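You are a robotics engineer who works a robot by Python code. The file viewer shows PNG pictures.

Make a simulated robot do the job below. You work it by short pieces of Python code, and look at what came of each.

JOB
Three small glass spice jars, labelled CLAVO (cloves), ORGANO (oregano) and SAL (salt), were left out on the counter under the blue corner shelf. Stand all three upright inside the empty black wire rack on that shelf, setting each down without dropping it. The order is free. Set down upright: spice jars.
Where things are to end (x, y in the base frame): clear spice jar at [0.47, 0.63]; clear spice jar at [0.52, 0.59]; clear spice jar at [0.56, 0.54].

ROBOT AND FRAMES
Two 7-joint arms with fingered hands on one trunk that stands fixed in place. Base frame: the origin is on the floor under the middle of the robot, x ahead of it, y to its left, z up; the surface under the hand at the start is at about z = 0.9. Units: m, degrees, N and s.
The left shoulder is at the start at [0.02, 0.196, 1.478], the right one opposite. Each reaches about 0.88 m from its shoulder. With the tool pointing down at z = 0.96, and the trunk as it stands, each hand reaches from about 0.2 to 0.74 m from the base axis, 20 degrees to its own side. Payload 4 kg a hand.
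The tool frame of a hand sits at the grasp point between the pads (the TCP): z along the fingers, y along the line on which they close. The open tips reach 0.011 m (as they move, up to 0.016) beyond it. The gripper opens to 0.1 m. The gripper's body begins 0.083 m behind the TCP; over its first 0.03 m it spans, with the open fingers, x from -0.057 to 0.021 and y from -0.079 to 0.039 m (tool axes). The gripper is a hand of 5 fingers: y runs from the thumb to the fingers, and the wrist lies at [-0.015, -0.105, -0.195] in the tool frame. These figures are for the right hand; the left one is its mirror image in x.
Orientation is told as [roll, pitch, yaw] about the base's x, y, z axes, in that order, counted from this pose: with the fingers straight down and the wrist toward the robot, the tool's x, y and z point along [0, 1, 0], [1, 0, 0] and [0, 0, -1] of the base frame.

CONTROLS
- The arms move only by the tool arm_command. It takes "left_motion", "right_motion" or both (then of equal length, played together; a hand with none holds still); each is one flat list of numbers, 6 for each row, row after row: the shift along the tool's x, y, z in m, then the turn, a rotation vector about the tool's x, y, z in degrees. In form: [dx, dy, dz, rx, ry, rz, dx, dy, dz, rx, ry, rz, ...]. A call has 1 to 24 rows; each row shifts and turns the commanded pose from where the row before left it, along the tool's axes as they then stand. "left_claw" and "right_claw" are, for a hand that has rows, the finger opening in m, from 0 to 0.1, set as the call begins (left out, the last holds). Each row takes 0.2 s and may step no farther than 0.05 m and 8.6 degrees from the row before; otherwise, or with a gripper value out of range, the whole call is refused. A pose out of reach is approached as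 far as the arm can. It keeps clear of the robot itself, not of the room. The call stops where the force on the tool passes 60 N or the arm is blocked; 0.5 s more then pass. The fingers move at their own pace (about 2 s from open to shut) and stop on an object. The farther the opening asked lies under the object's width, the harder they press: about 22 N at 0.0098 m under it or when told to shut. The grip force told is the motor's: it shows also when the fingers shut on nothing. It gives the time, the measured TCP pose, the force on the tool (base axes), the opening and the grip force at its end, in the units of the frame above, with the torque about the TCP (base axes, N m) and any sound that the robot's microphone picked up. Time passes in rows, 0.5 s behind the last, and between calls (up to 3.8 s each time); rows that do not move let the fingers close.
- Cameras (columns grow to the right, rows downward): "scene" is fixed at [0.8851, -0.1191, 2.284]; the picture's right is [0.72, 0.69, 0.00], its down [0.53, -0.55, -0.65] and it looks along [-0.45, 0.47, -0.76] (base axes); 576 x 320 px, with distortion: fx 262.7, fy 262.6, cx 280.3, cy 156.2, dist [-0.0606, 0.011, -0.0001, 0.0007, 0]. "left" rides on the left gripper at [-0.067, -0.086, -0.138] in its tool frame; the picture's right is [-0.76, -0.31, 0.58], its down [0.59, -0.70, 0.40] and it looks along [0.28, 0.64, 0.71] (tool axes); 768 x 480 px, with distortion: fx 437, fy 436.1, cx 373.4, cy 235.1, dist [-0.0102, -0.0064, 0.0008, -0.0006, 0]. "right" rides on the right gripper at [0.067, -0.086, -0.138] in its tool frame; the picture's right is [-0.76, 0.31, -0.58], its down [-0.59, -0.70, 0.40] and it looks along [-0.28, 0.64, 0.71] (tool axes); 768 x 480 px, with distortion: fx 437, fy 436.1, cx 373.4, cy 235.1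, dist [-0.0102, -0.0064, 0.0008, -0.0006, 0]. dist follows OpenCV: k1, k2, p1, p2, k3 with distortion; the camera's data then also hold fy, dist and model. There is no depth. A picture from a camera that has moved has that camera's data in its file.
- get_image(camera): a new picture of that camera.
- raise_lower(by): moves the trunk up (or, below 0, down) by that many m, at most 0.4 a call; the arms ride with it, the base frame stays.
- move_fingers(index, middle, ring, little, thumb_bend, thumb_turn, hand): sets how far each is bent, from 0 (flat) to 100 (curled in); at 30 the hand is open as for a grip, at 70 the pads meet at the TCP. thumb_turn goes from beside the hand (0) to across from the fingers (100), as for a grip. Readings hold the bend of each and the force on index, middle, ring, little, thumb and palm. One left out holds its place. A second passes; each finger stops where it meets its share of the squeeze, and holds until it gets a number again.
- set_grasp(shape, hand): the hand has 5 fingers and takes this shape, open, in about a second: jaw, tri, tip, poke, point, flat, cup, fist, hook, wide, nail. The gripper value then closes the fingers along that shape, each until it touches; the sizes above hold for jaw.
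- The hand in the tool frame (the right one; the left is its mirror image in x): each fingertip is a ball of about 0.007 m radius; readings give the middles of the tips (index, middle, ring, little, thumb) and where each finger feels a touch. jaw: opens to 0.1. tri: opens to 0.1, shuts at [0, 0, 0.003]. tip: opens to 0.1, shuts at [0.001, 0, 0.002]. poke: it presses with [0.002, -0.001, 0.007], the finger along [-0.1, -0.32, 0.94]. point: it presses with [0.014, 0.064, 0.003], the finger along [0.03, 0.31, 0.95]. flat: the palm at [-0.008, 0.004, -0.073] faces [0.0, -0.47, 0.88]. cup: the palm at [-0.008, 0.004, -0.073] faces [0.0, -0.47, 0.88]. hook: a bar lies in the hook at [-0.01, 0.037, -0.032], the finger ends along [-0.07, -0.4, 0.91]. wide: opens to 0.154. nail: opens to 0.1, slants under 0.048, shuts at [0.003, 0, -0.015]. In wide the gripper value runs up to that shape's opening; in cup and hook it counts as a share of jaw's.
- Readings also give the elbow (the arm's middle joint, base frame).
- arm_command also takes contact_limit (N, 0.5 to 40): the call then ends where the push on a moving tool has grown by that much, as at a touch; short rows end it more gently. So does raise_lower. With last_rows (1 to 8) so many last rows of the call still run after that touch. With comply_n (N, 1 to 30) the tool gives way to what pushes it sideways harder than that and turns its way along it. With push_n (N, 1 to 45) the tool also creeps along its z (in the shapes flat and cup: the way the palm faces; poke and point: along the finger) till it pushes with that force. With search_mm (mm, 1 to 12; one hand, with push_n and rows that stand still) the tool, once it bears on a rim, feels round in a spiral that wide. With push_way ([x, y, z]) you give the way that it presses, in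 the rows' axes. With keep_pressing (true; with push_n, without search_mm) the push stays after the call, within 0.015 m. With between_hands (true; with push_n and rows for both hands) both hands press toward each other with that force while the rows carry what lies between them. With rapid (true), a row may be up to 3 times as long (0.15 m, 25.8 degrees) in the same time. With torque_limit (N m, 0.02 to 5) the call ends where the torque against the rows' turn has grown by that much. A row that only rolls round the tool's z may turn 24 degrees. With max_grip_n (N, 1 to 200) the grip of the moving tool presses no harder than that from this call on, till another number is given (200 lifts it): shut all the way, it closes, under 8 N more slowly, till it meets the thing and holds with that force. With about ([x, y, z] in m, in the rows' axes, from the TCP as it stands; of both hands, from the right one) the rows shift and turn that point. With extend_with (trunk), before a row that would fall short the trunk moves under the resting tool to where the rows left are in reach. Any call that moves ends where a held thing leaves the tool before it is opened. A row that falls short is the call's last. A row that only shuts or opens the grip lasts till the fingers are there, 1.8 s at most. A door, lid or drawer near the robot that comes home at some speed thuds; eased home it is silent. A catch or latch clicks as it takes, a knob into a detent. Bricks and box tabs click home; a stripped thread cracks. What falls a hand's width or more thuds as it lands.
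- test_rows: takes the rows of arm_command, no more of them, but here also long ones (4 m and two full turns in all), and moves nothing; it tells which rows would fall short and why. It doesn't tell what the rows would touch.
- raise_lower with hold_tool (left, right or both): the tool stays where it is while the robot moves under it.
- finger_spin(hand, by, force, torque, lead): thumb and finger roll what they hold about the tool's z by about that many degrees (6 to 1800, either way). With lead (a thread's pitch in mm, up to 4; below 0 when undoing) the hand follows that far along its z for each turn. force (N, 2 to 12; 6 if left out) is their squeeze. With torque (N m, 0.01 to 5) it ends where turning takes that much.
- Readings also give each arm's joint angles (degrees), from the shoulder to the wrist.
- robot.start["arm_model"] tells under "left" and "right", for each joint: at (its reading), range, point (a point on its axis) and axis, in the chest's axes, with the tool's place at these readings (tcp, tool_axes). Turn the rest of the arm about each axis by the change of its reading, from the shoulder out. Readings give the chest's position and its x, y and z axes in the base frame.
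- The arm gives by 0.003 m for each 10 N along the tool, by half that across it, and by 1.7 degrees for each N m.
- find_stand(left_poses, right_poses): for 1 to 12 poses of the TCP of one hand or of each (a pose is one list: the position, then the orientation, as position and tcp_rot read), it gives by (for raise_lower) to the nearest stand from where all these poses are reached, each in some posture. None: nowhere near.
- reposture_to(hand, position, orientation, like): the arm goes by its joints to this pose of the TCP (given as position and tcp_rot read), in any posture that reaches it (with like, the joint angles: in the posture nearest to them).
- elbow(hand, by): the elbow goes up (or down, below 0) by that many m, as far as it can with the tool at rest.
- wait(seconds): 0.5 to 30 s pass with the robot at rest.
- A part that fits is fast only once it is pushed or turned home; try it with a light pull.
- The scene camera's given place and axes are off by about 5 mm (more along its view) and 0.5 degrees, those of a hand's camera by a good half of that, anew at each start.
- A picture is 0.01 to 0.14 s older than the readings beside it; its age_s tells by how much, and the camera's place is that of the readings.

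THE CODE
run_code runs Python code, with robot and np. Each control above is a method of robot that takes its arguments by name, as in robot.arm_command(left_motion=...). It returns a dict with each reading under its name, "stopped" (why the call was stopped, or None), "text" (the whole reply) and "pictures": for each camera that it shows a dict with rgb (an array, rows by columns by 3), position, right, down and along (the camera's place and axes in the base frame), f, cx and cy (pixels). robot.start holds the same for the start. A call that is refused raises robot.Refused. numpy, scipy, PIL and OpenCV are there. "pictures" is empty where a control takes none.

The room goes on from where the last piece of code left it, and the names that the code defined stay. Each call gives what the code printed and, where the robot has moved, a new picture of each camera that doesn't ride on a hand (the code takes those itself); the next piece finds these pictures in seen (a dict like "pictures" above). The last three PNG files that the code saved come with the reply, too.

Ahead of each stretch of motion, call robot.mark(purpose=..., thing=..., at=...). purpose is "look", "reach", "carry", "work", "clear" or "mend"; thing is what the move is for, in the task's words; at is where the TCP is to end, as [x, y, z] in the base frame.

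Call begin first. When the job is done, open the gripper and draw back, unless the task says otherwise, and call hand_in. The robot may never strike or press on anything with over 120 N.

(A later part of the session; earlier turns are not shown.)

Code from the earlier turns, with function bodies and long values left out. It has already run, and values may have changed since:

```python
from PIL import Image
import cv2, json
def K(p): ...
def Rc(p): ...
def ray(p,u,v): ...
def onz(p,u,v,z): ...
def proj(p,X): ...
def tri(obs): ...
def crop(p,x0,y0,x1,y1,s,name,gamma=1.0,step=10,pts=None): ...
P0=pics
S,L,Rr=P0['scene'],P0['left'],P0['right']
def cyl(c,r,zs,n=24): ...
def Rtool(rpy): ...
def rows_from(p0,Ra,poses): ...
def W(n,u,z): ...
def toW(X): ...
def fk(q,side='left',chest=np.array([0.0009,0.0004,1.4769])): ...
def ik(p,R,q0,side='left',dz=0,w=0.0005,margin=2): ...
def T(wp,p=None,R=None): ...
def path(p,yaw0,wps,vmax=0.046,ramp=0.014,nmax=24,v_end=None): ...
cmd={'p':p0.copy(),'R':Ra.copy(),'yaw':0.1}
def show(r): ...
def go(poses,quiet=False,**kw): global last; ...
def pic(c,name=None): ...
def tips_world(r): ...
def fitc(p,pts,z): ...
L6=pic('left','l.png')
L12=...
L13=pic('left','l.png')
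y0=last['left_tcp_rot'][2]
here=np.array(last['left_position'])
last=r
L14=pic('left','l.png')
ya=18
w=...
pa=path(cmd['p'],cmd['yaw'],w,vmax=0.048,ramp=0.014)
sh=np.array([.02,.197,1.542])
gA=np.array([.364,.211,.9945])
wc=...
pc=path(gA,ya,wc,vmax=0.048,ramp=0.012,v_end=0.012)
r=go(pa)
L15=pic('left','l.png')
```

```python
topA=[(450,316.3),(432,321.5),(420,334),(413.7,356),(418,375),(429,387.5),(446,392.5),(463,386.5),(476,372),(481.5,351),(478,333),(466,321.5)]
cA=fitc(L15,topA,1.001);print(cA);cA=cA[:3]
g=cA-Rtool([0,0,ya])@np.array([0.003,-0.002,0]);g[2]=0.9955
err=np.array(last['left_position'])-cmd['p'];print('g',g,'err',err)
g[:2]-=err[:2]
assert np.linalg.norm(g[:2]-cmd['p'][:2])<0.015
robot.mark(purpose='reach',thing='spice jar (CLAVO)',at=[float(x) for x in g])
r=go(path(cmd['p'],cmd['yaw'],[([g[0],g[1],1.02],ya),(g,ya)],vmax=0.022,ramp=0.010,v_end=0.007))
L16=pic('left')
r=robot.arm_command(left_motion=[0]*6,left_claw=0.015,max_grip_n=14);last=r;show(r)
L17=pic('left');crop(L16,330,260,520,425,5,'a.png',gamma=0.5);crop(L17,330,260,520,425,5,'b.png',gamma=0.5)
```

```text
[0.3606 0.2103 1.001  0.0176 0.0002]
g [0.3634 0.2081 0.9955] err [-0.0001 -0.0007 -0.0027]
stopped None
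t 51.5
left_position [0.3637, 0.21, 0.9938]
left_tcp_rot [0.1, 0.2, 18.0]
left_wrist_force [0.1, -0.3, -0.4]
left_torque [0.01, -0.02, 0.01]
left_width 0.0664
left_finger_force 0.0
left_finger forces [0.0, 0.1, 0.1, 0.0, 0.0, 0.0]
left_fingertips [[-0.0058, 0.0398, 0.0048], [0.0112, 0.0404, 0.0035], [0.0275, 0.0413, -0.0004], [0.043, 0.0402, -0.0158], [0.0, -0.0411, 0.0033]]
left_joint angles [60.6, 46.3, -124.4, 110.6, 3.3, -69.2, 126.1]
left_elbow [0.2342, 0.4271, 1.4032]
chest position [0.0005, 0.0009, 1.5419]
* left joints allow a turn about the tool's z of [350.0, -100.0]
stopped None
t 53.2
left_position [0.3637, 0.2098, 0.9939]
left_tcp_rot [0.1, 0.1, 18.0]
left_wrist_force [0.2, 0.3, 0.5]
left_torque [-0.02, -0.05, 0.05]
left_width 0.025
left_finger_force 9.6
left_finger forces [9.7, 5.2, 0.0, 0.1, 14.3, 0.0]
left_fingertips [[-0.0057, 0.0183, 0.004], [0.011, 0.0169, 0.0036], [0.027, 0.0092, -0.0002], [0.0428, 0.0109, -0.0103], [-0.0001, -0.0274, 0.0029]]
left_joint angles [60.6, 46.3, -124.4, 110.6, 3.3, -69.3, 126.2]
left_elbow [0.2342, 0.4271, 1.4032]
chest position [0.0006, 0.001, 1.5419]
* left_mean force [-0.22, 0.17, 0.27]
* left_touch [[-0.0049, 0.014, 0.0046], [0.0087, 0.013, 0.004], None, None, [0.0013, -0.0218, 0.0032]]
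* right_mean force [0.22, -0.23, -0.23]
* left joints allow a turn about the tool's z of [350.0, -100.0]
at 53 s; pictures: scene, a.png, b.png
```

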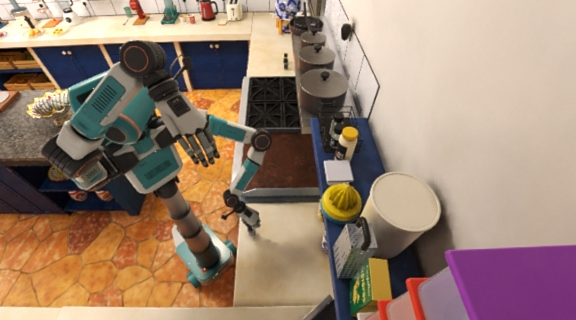

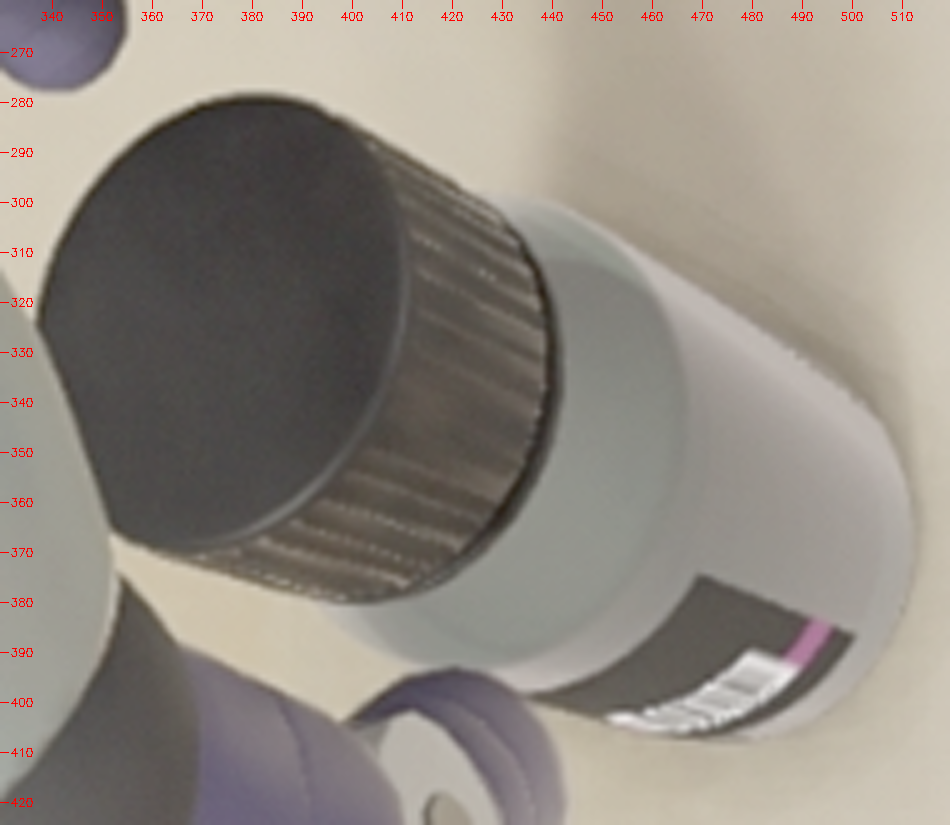

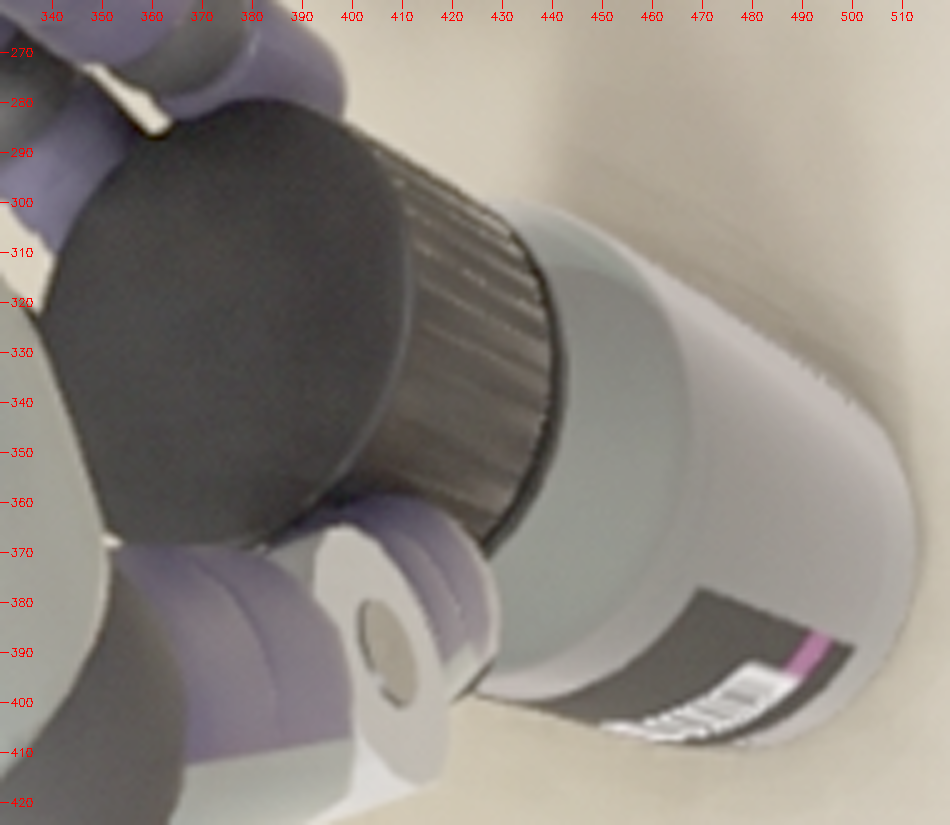

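```python
print('mid post base',toW(tri([(L14,457,290),(L13,424,270),(L12,473,299)])[0]),'top',toW(tri([(L14,415,263),(L13,374,235),(L12,437,274)])[0]))
print('near back top',toW(tri([(L14,547,165),(L13,516,117),(L12,559,185)])[0]))
print('far back base',toW(tri([(L14,358,357),(S,349,117.5)])[0]))
for z in (1.5,1.55,1.6): print(z,'lid near edge scene',toW(onz(S,324,97,z)),'L12',toW(onz(L12,280,465,z)),toW(onz(L12,262,430,z)),' handle',toW(onz(S,327,103,z)),toW(onz(L12,335,468,z)),toW(onz(L6,275,447,z)))
crop(L12,130,380,430,480,4,'a.png',gamma=0.6,step=20,pts=[W(n,u,z) for n in np.linspace(-.068,.068,8) for u in(.1,) for z in(1.525,1.587)])
```

```text
mid post base [0.0715 0.0017 1.5194] top [0.0754 0.004  1.5732]
near back top [ 0.0708 -0.0959  1.5827]
far back base [0.0654 0.0932 1.5295]
1.5 lid near edge scene [-0.0174  0.276   1.5   ] L12 [0.0486 0.2471 1.5   ] [0.0901 0.2634 1.5   ]  handle [-0.0089  0.2297  1.5   ] [0.0201 0.1852 1.5   ] [-0.0209  0.2095  1.5   ]
1.55 lid near edge scene [-0.0319  0.21    1.55  ] L12 [0.0276 0.1998 1.55  ] [0.0628 0.2137 1.55  ]  handle [-0.0239  0.1666  1.55  ] [0.0034 0.1472 1.55  ] [-0.0447  0.1614  1.55  ]
1.6 lid near edge scene [-0.0464  0.1439  1.6   ] L12 [0.0065 0.1524 1.6   ] [0.0355 0.1639 1.6   ]  handle [-0.039   0.1035  1.6   ] [-0.0134  0.1092  1.6   ] [-0.0685  0.1134  1.6   ]
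at 53 s; pictures: a.png
```

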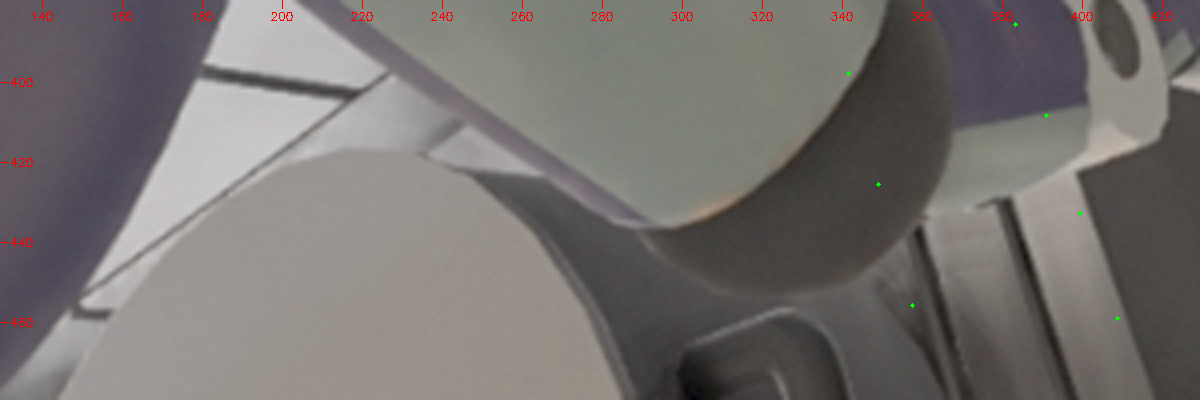

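```python
tgt=W(-.011,.0605,0)
robot.mark(purpose='carry',thing='spice jar (CLAVO)',at=[float(tgt[0]),float(tgt[1]),1.618])
wc=[(cmd['p']+[.002,.003,.055],ya+1),([.405,.28,1.20],25),(W(-.245,-.045,1.40),34),(W(-.21,.025,1.60),42.5),(W(-.155,.053,1.705),44.5),(W(-.055,.0605,1.716),44.5),(W(-.013,.0605,1.697),44.5)]
pc=path(cmd['p'],cmd['yaw'],wc,vmax=0.048,ramp=0.012,v_end=0.012);print(len(pc))
t=T(pc,cmd['p'],cmd['R']);print(t)
if t.startswith('every'):
    r=go(pc);print(toW(r['left_position']))
    L18=pic('left','l.png');S18=pic('scene');crop(S18,290,60,390,170,8,'b.png',gamma=0.7)
```

```text
23
every row is in reach
stopped None
t 58.6
left_position [0.4758, 0.6305, 1.6959]
left_tcp_rot [0.0, 0.0, 44.8]
left_wrist_force [-0.7, -0.1, -0.5]
left_torque [0.0, 0.01, 0.02]
left_width 0.0233
left_finger_force 14.0
left_finger forces [8.5, 5.9, 0.0, 0.0, 13.7, 0.0]
left_fingertips [[-0.0062, 0.0171, 0.0042], [0.0107, 0.016, 0.0036], [0.027, 0.0085, 0.0007], [0.0424, 0.0097, -0.0108], [-0.0001, -0.0276, 0.0024]]
left_joint angles [141.2, 58.5, -106.4, 47.8, 72.0, -94.5, 23.3]
left_elbow [0.1545, 0.4727, 1.6959]
chest position [0.0013, -0.0006, 1.5435]
* left_touch [[-0.0047, 0.0124, 0.0041], [0.0089, 0.0123, 0.0037], None, None, [0.0019, -0.0229, 0.0028]]
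* left joints allow a turn about the tool's z of [40.0, -50.0]
[-0.0109  0.0619  1.6959]
at 59 s; pictures: scene, l.png, b.png
```

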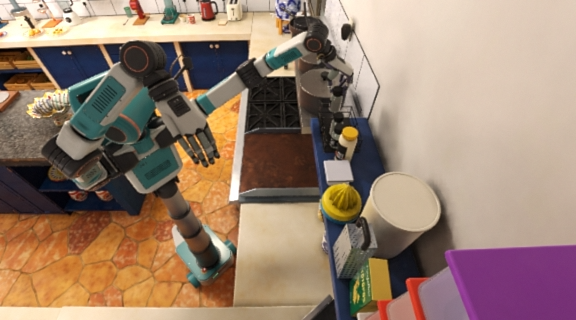

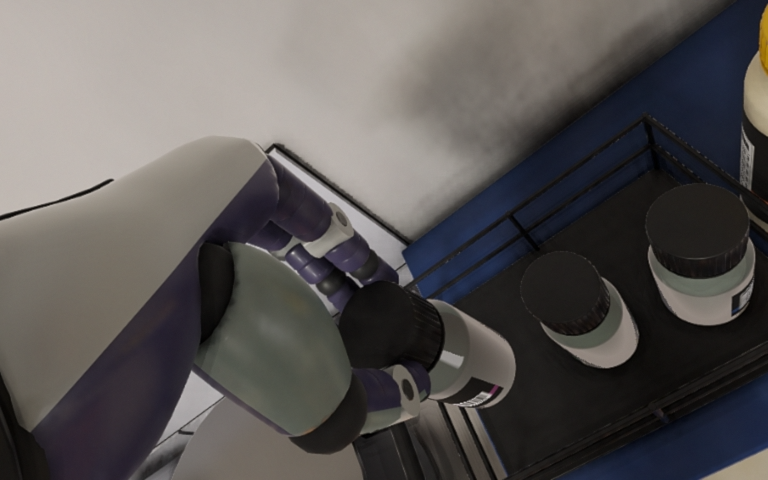

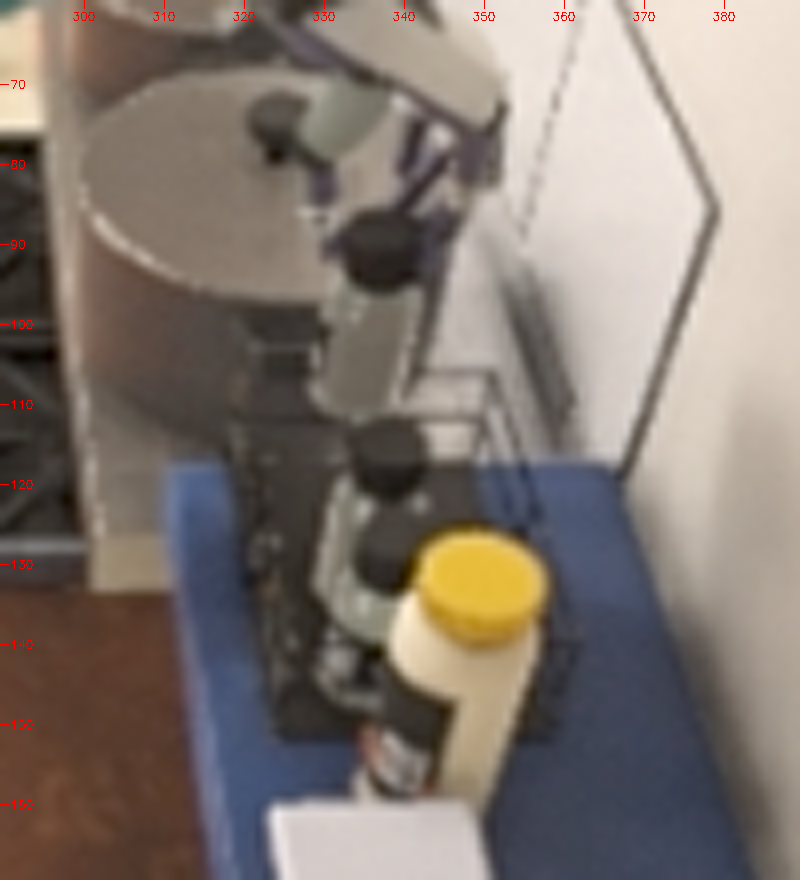

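```python
print('top rail',toW(onz(L18,446,418,1.587)),toW(onz(L18,470,475,1.587)),'floor edge',toW(onz(L18,495,447,1.528)))
urail=min(toW(onz(L18,446,418,1.587))[1],toW(onz(L18,470,475,1.587))[1])
if urail>0.091:
    tgt=W(-.011,.0598,0)
    r=go(path(cmd['p'],44.5,[(tgt+[0,0,1.626],44.5)],vmax=0.020,ramp=0.010,v_end=0.005),quiet=True);print(r['stopped'],toW(r['left_position']),r['left_wrist_force'])
    if r['stopped'] is None:
        dz=1.626-r['left_position'][2]
        r=go([(tgt+[0,0,z+dz],44.5) for z in (1.623,1.621,1.6195,1.6183,1.6183,1.6183)],contact_limit=6)
        print(toW(r['left_position']))
    L19=pic('left','l.png')
```

```text
top rail [-0.0226  0.0972  1.587 ] [-0.054   0.0973  1.587 ] floor edge [-0.036   0.0975  1.528 ]
None [-0.0092  0.0607  1.6241] [0.1, 0.4, -1.4]
stopped None
t 61.7
left_position [0.4772, 0.6308, 1.6189]
left_tcp_rot [-0.1, -0.1, 44.8]
left_wrist_force [0.9, 0.6, -0.4]
left_torque [-0.04, -0.03, 0.0]
left_width 0.0226
left_finger_force 14.1
left_finger forces [10.3, 6.0, 0.0, 0.0, 14.7, 0.0]
left_fingertips [[-0.0062, 0.0171, 0.0042], [0.0107, 0.016, 0.0036], [0.027, 0.0085, 0.0007], [0.0424, 0.0097, -0.0108], [-0.0001, -0.0276, 0.0024]]
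left_joint angles [138.8, 69.1, -109.2, 64.6, 71.5, -90.5, 32.0]
left_elbow [0.1264, 0.5045, 1.6477]
chest position [0.0012, -0.0005, 1.5431]
* left_mean force [0.21, 0.3, -0.09]
* left_touch [[-0.0052, 0.0127, 0.0043], [0.0086, 0.0115, 0.0037], None, None, [0.0004, -0.0227, 0.0023]]
* right_mean force [0.28, 0.1, -0.01]
* left joints allow a turn about the tool's z of [60.0, -70.0]
[-0.0097  0.0612  1.6189]
at 62 s; pictures: scene, l.png
```

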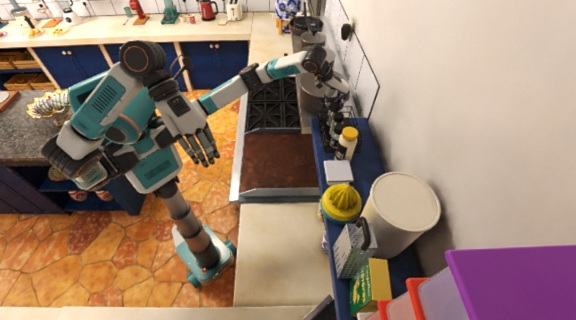

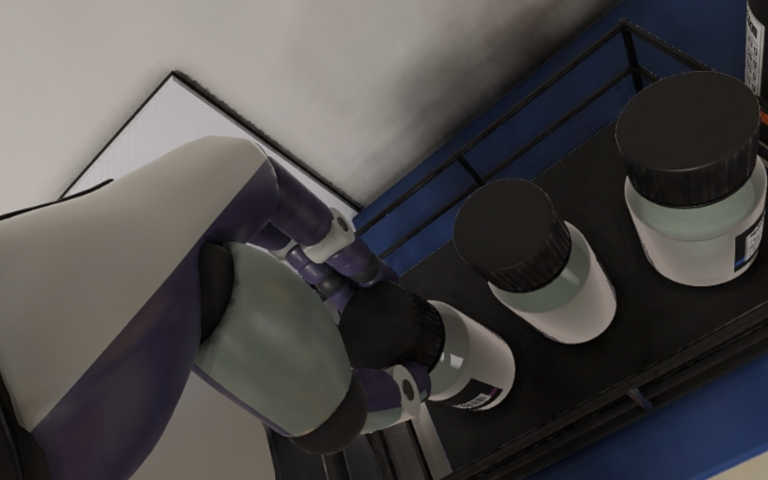

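```python
end=W(-.20,.03,1.70)
robot.mark(purpose='clear',thing='spice jar (CLAVO)',at=[float(x) for x in end])
r=robot.arm_command(left_motion=[0]*6,left_claw=0.066);last=r;print(r['t'],r['stopped'],r['left_width'],r['left_finger forces'],r['left_wrist_force'],toW(r['left_position']))
if r['left_width']>0.055:
    pz=path(cmd['p'],44.5,[(np.r_[cmd['p'][:2],1.662],44.5),(W(-.06,.055,1.692),44.5),(end,44.5)],vmax=0.035,ramp=0.009)
    print([toW(a).tolist() for a,b in pz])
    t=T(pz,cmd['p'],cmd['R']);print(t)
    if t.startswith('every'): r=go(pz)
L20=pic('left','l.png');S20=pic('scene');crop(S20,290,70,390,180,8,'b.png',gamma=0.7)
```

```text
63.5 None 0.0673 [0.0, 0.0, 0.0, 0.0, 0.0, 0.1] [0.7, -0.3, 0.2] [-0.0101  0.061   1.6187]
[[-0.011, 0.0598, 1.6291], [-0.011, 0.0598, 1.6469], [-0.0162, 0.0594, 1.672], [-0.0461, 0.0566, 1.6886], [-0.0798, 0.0523, 1.6943], [-0.1138, 0.047, 1.6972], [-0.1478, 0.0408, 1.699], [-0.1739, 0.0356, 1.6998], [-0.1913, 0.0319, 1.7], [-0.2, 0.03, 1.7]]
every row is in reach
stopped None
t 65.9
left_position [0.3628, 0.4767, 1.6973]
left_tcp_rot [0.0, -0.1, 44.8]
left_wrist_force [-0.3, 0.3, 0.2]
left_torque [-0.01, 0.0, 0.02]
left_width 0.0672
left_finger_force 0.1
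left_finger forces [0.0, 0.0, 0.0, 0.1, 0.0, 0.0]
left_fingertips [[-0.0058, 0.0395, 0.005], [0.0105, 0.0403, 0.0041], [0.0285, 0.0399, 0.0005], [0.0429, 0.0406, -0.0151], [0.0007, -0.0409, 0.0027]]
left_joint angles [163.3, 71.2, -114.6, 96.7, 80.6, -115.4, 53.8]
left_elbow [0.0687, 0.5089, 1.6699]
chest position [0.0012, -0.0004, 1.5433]
* left joints allow a turn about the tool's z of [110.0, 0.0]
at 66 s; pictures: scene, l.png, b.png
```

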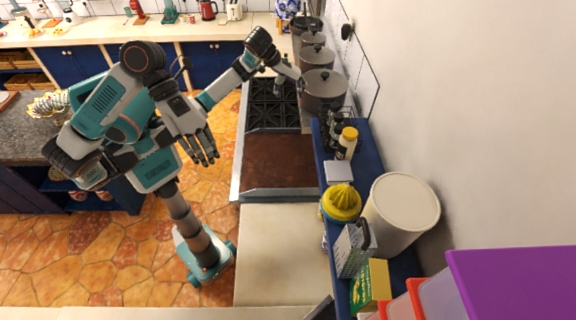

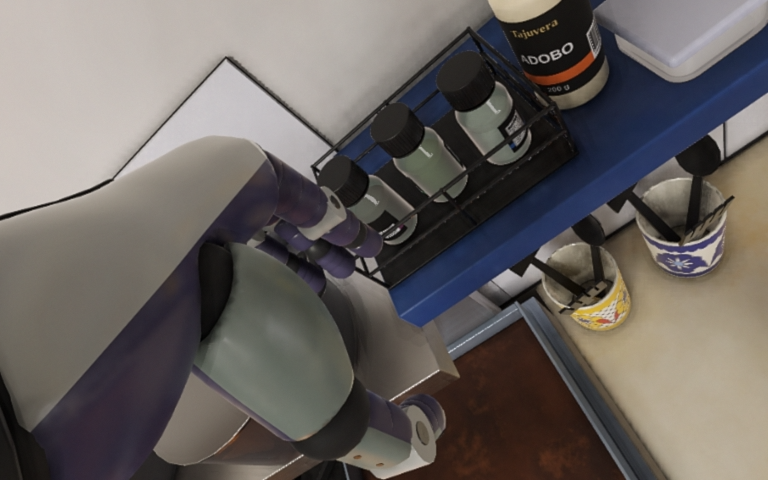

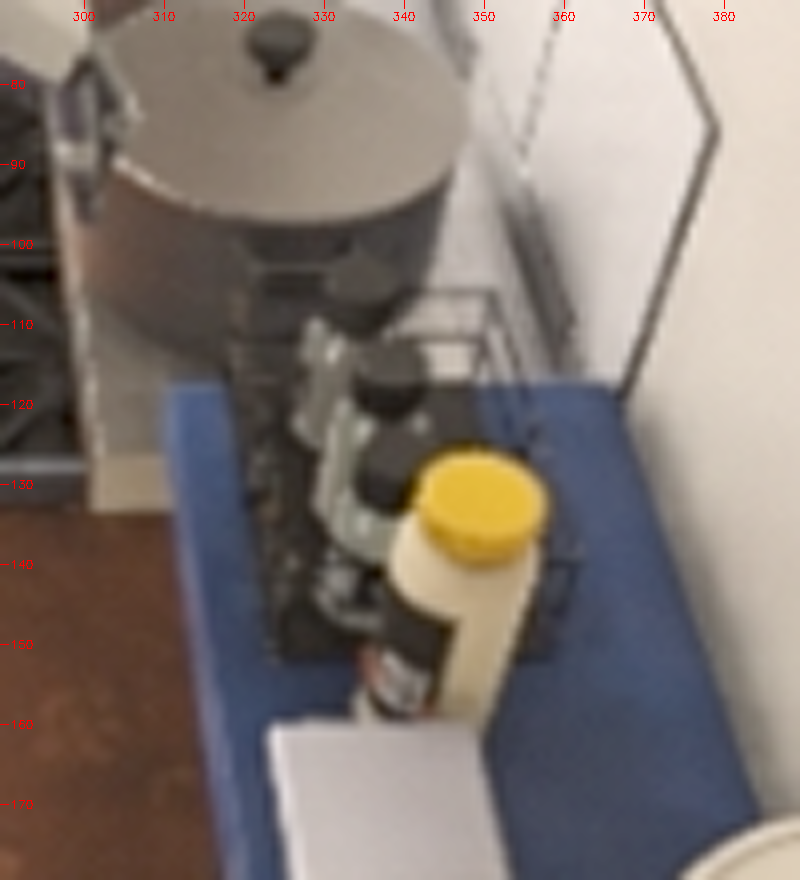

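```python
pts=[]
for c in [(0.47,0.63),(0.52,0.59),(0.56,0.54)]: pts+=cyl(c,.0175,[1.627],20)+cyl(c,.021,[1.53],20)
crop(L20,290,20,590,300,4,'a.png',gamma=0.6,step=20,pts=pts)
for nm,a,b in [('clavo',(335,172),(335,104)),('oregano',(390,121),(338.3,115)),('sal',(460,71),(339,126))]:
    print(nm,tri([(L20,*a),(S20,*b)]))
Image.fromarray(np.hstack([cv2.resize(P0['scene']['rgb'][:,220:460],None,fx=3,fy=3,interpolation=cv2.INTER_CUBIC),cv2.resize(S20['rgb'][:,220:460],None,fx=3,fy=3,interpolation=cv2.INTER_CUBIC)])).save('b.png')
```

```text
clavo (array([0.4734, 0.6228, 1.6286]), [0.002, 0.002])
oregano (array([0.5184, 0.5844, 1.6252]), [0.0001, 0.0001])
sal (array([0.5559, 0.5355, 1.6249]), [0.0005, 0.0005])
at 66 s; pictures: a.png, b.png
```

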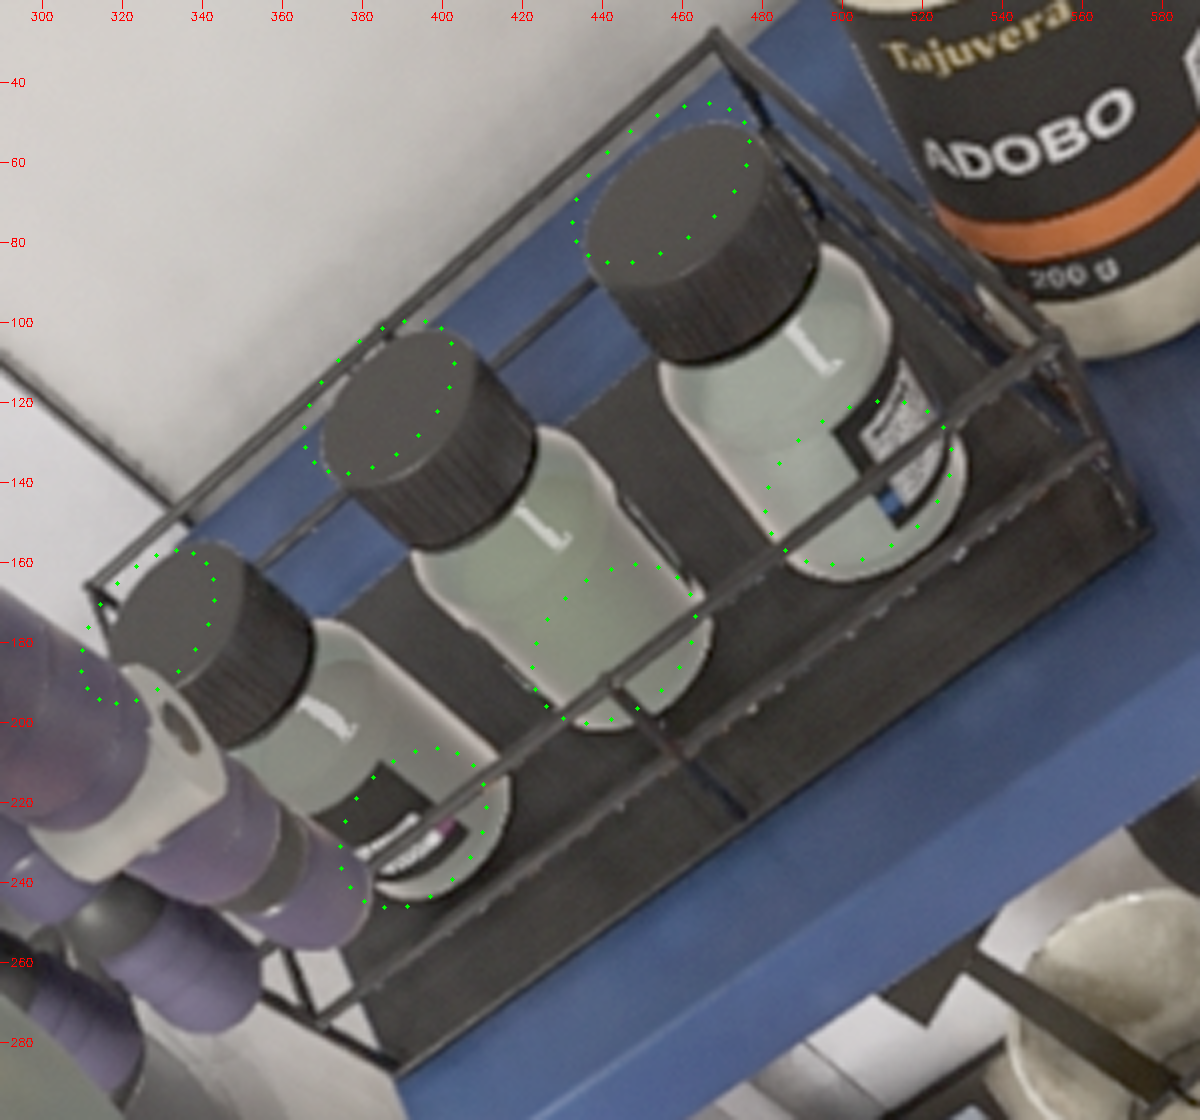

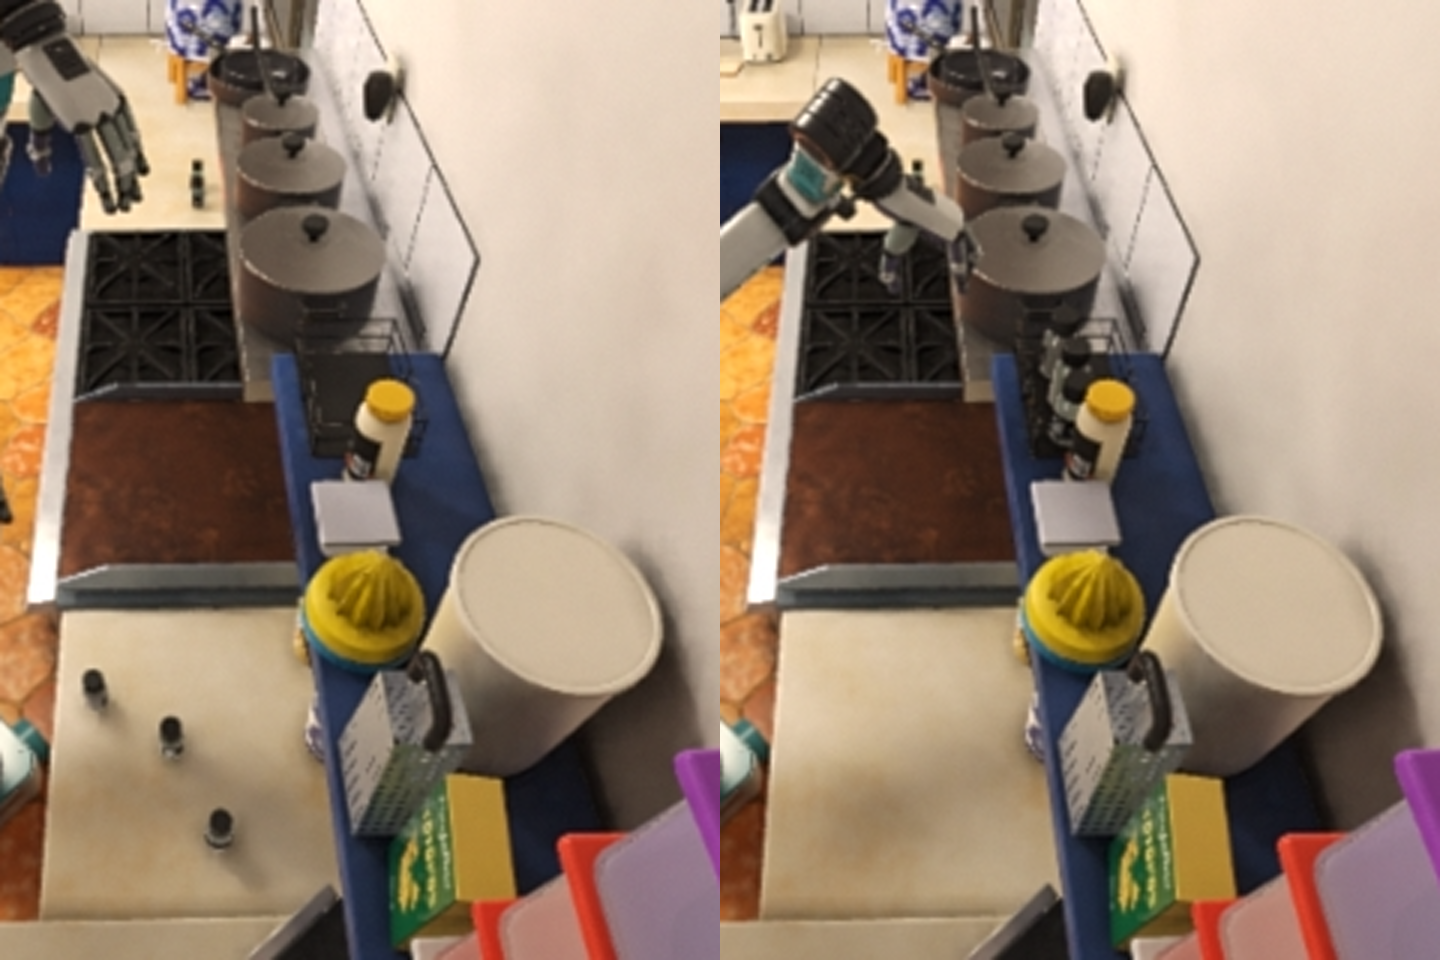

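Request:
hand_in()

```text
Handed in.
```

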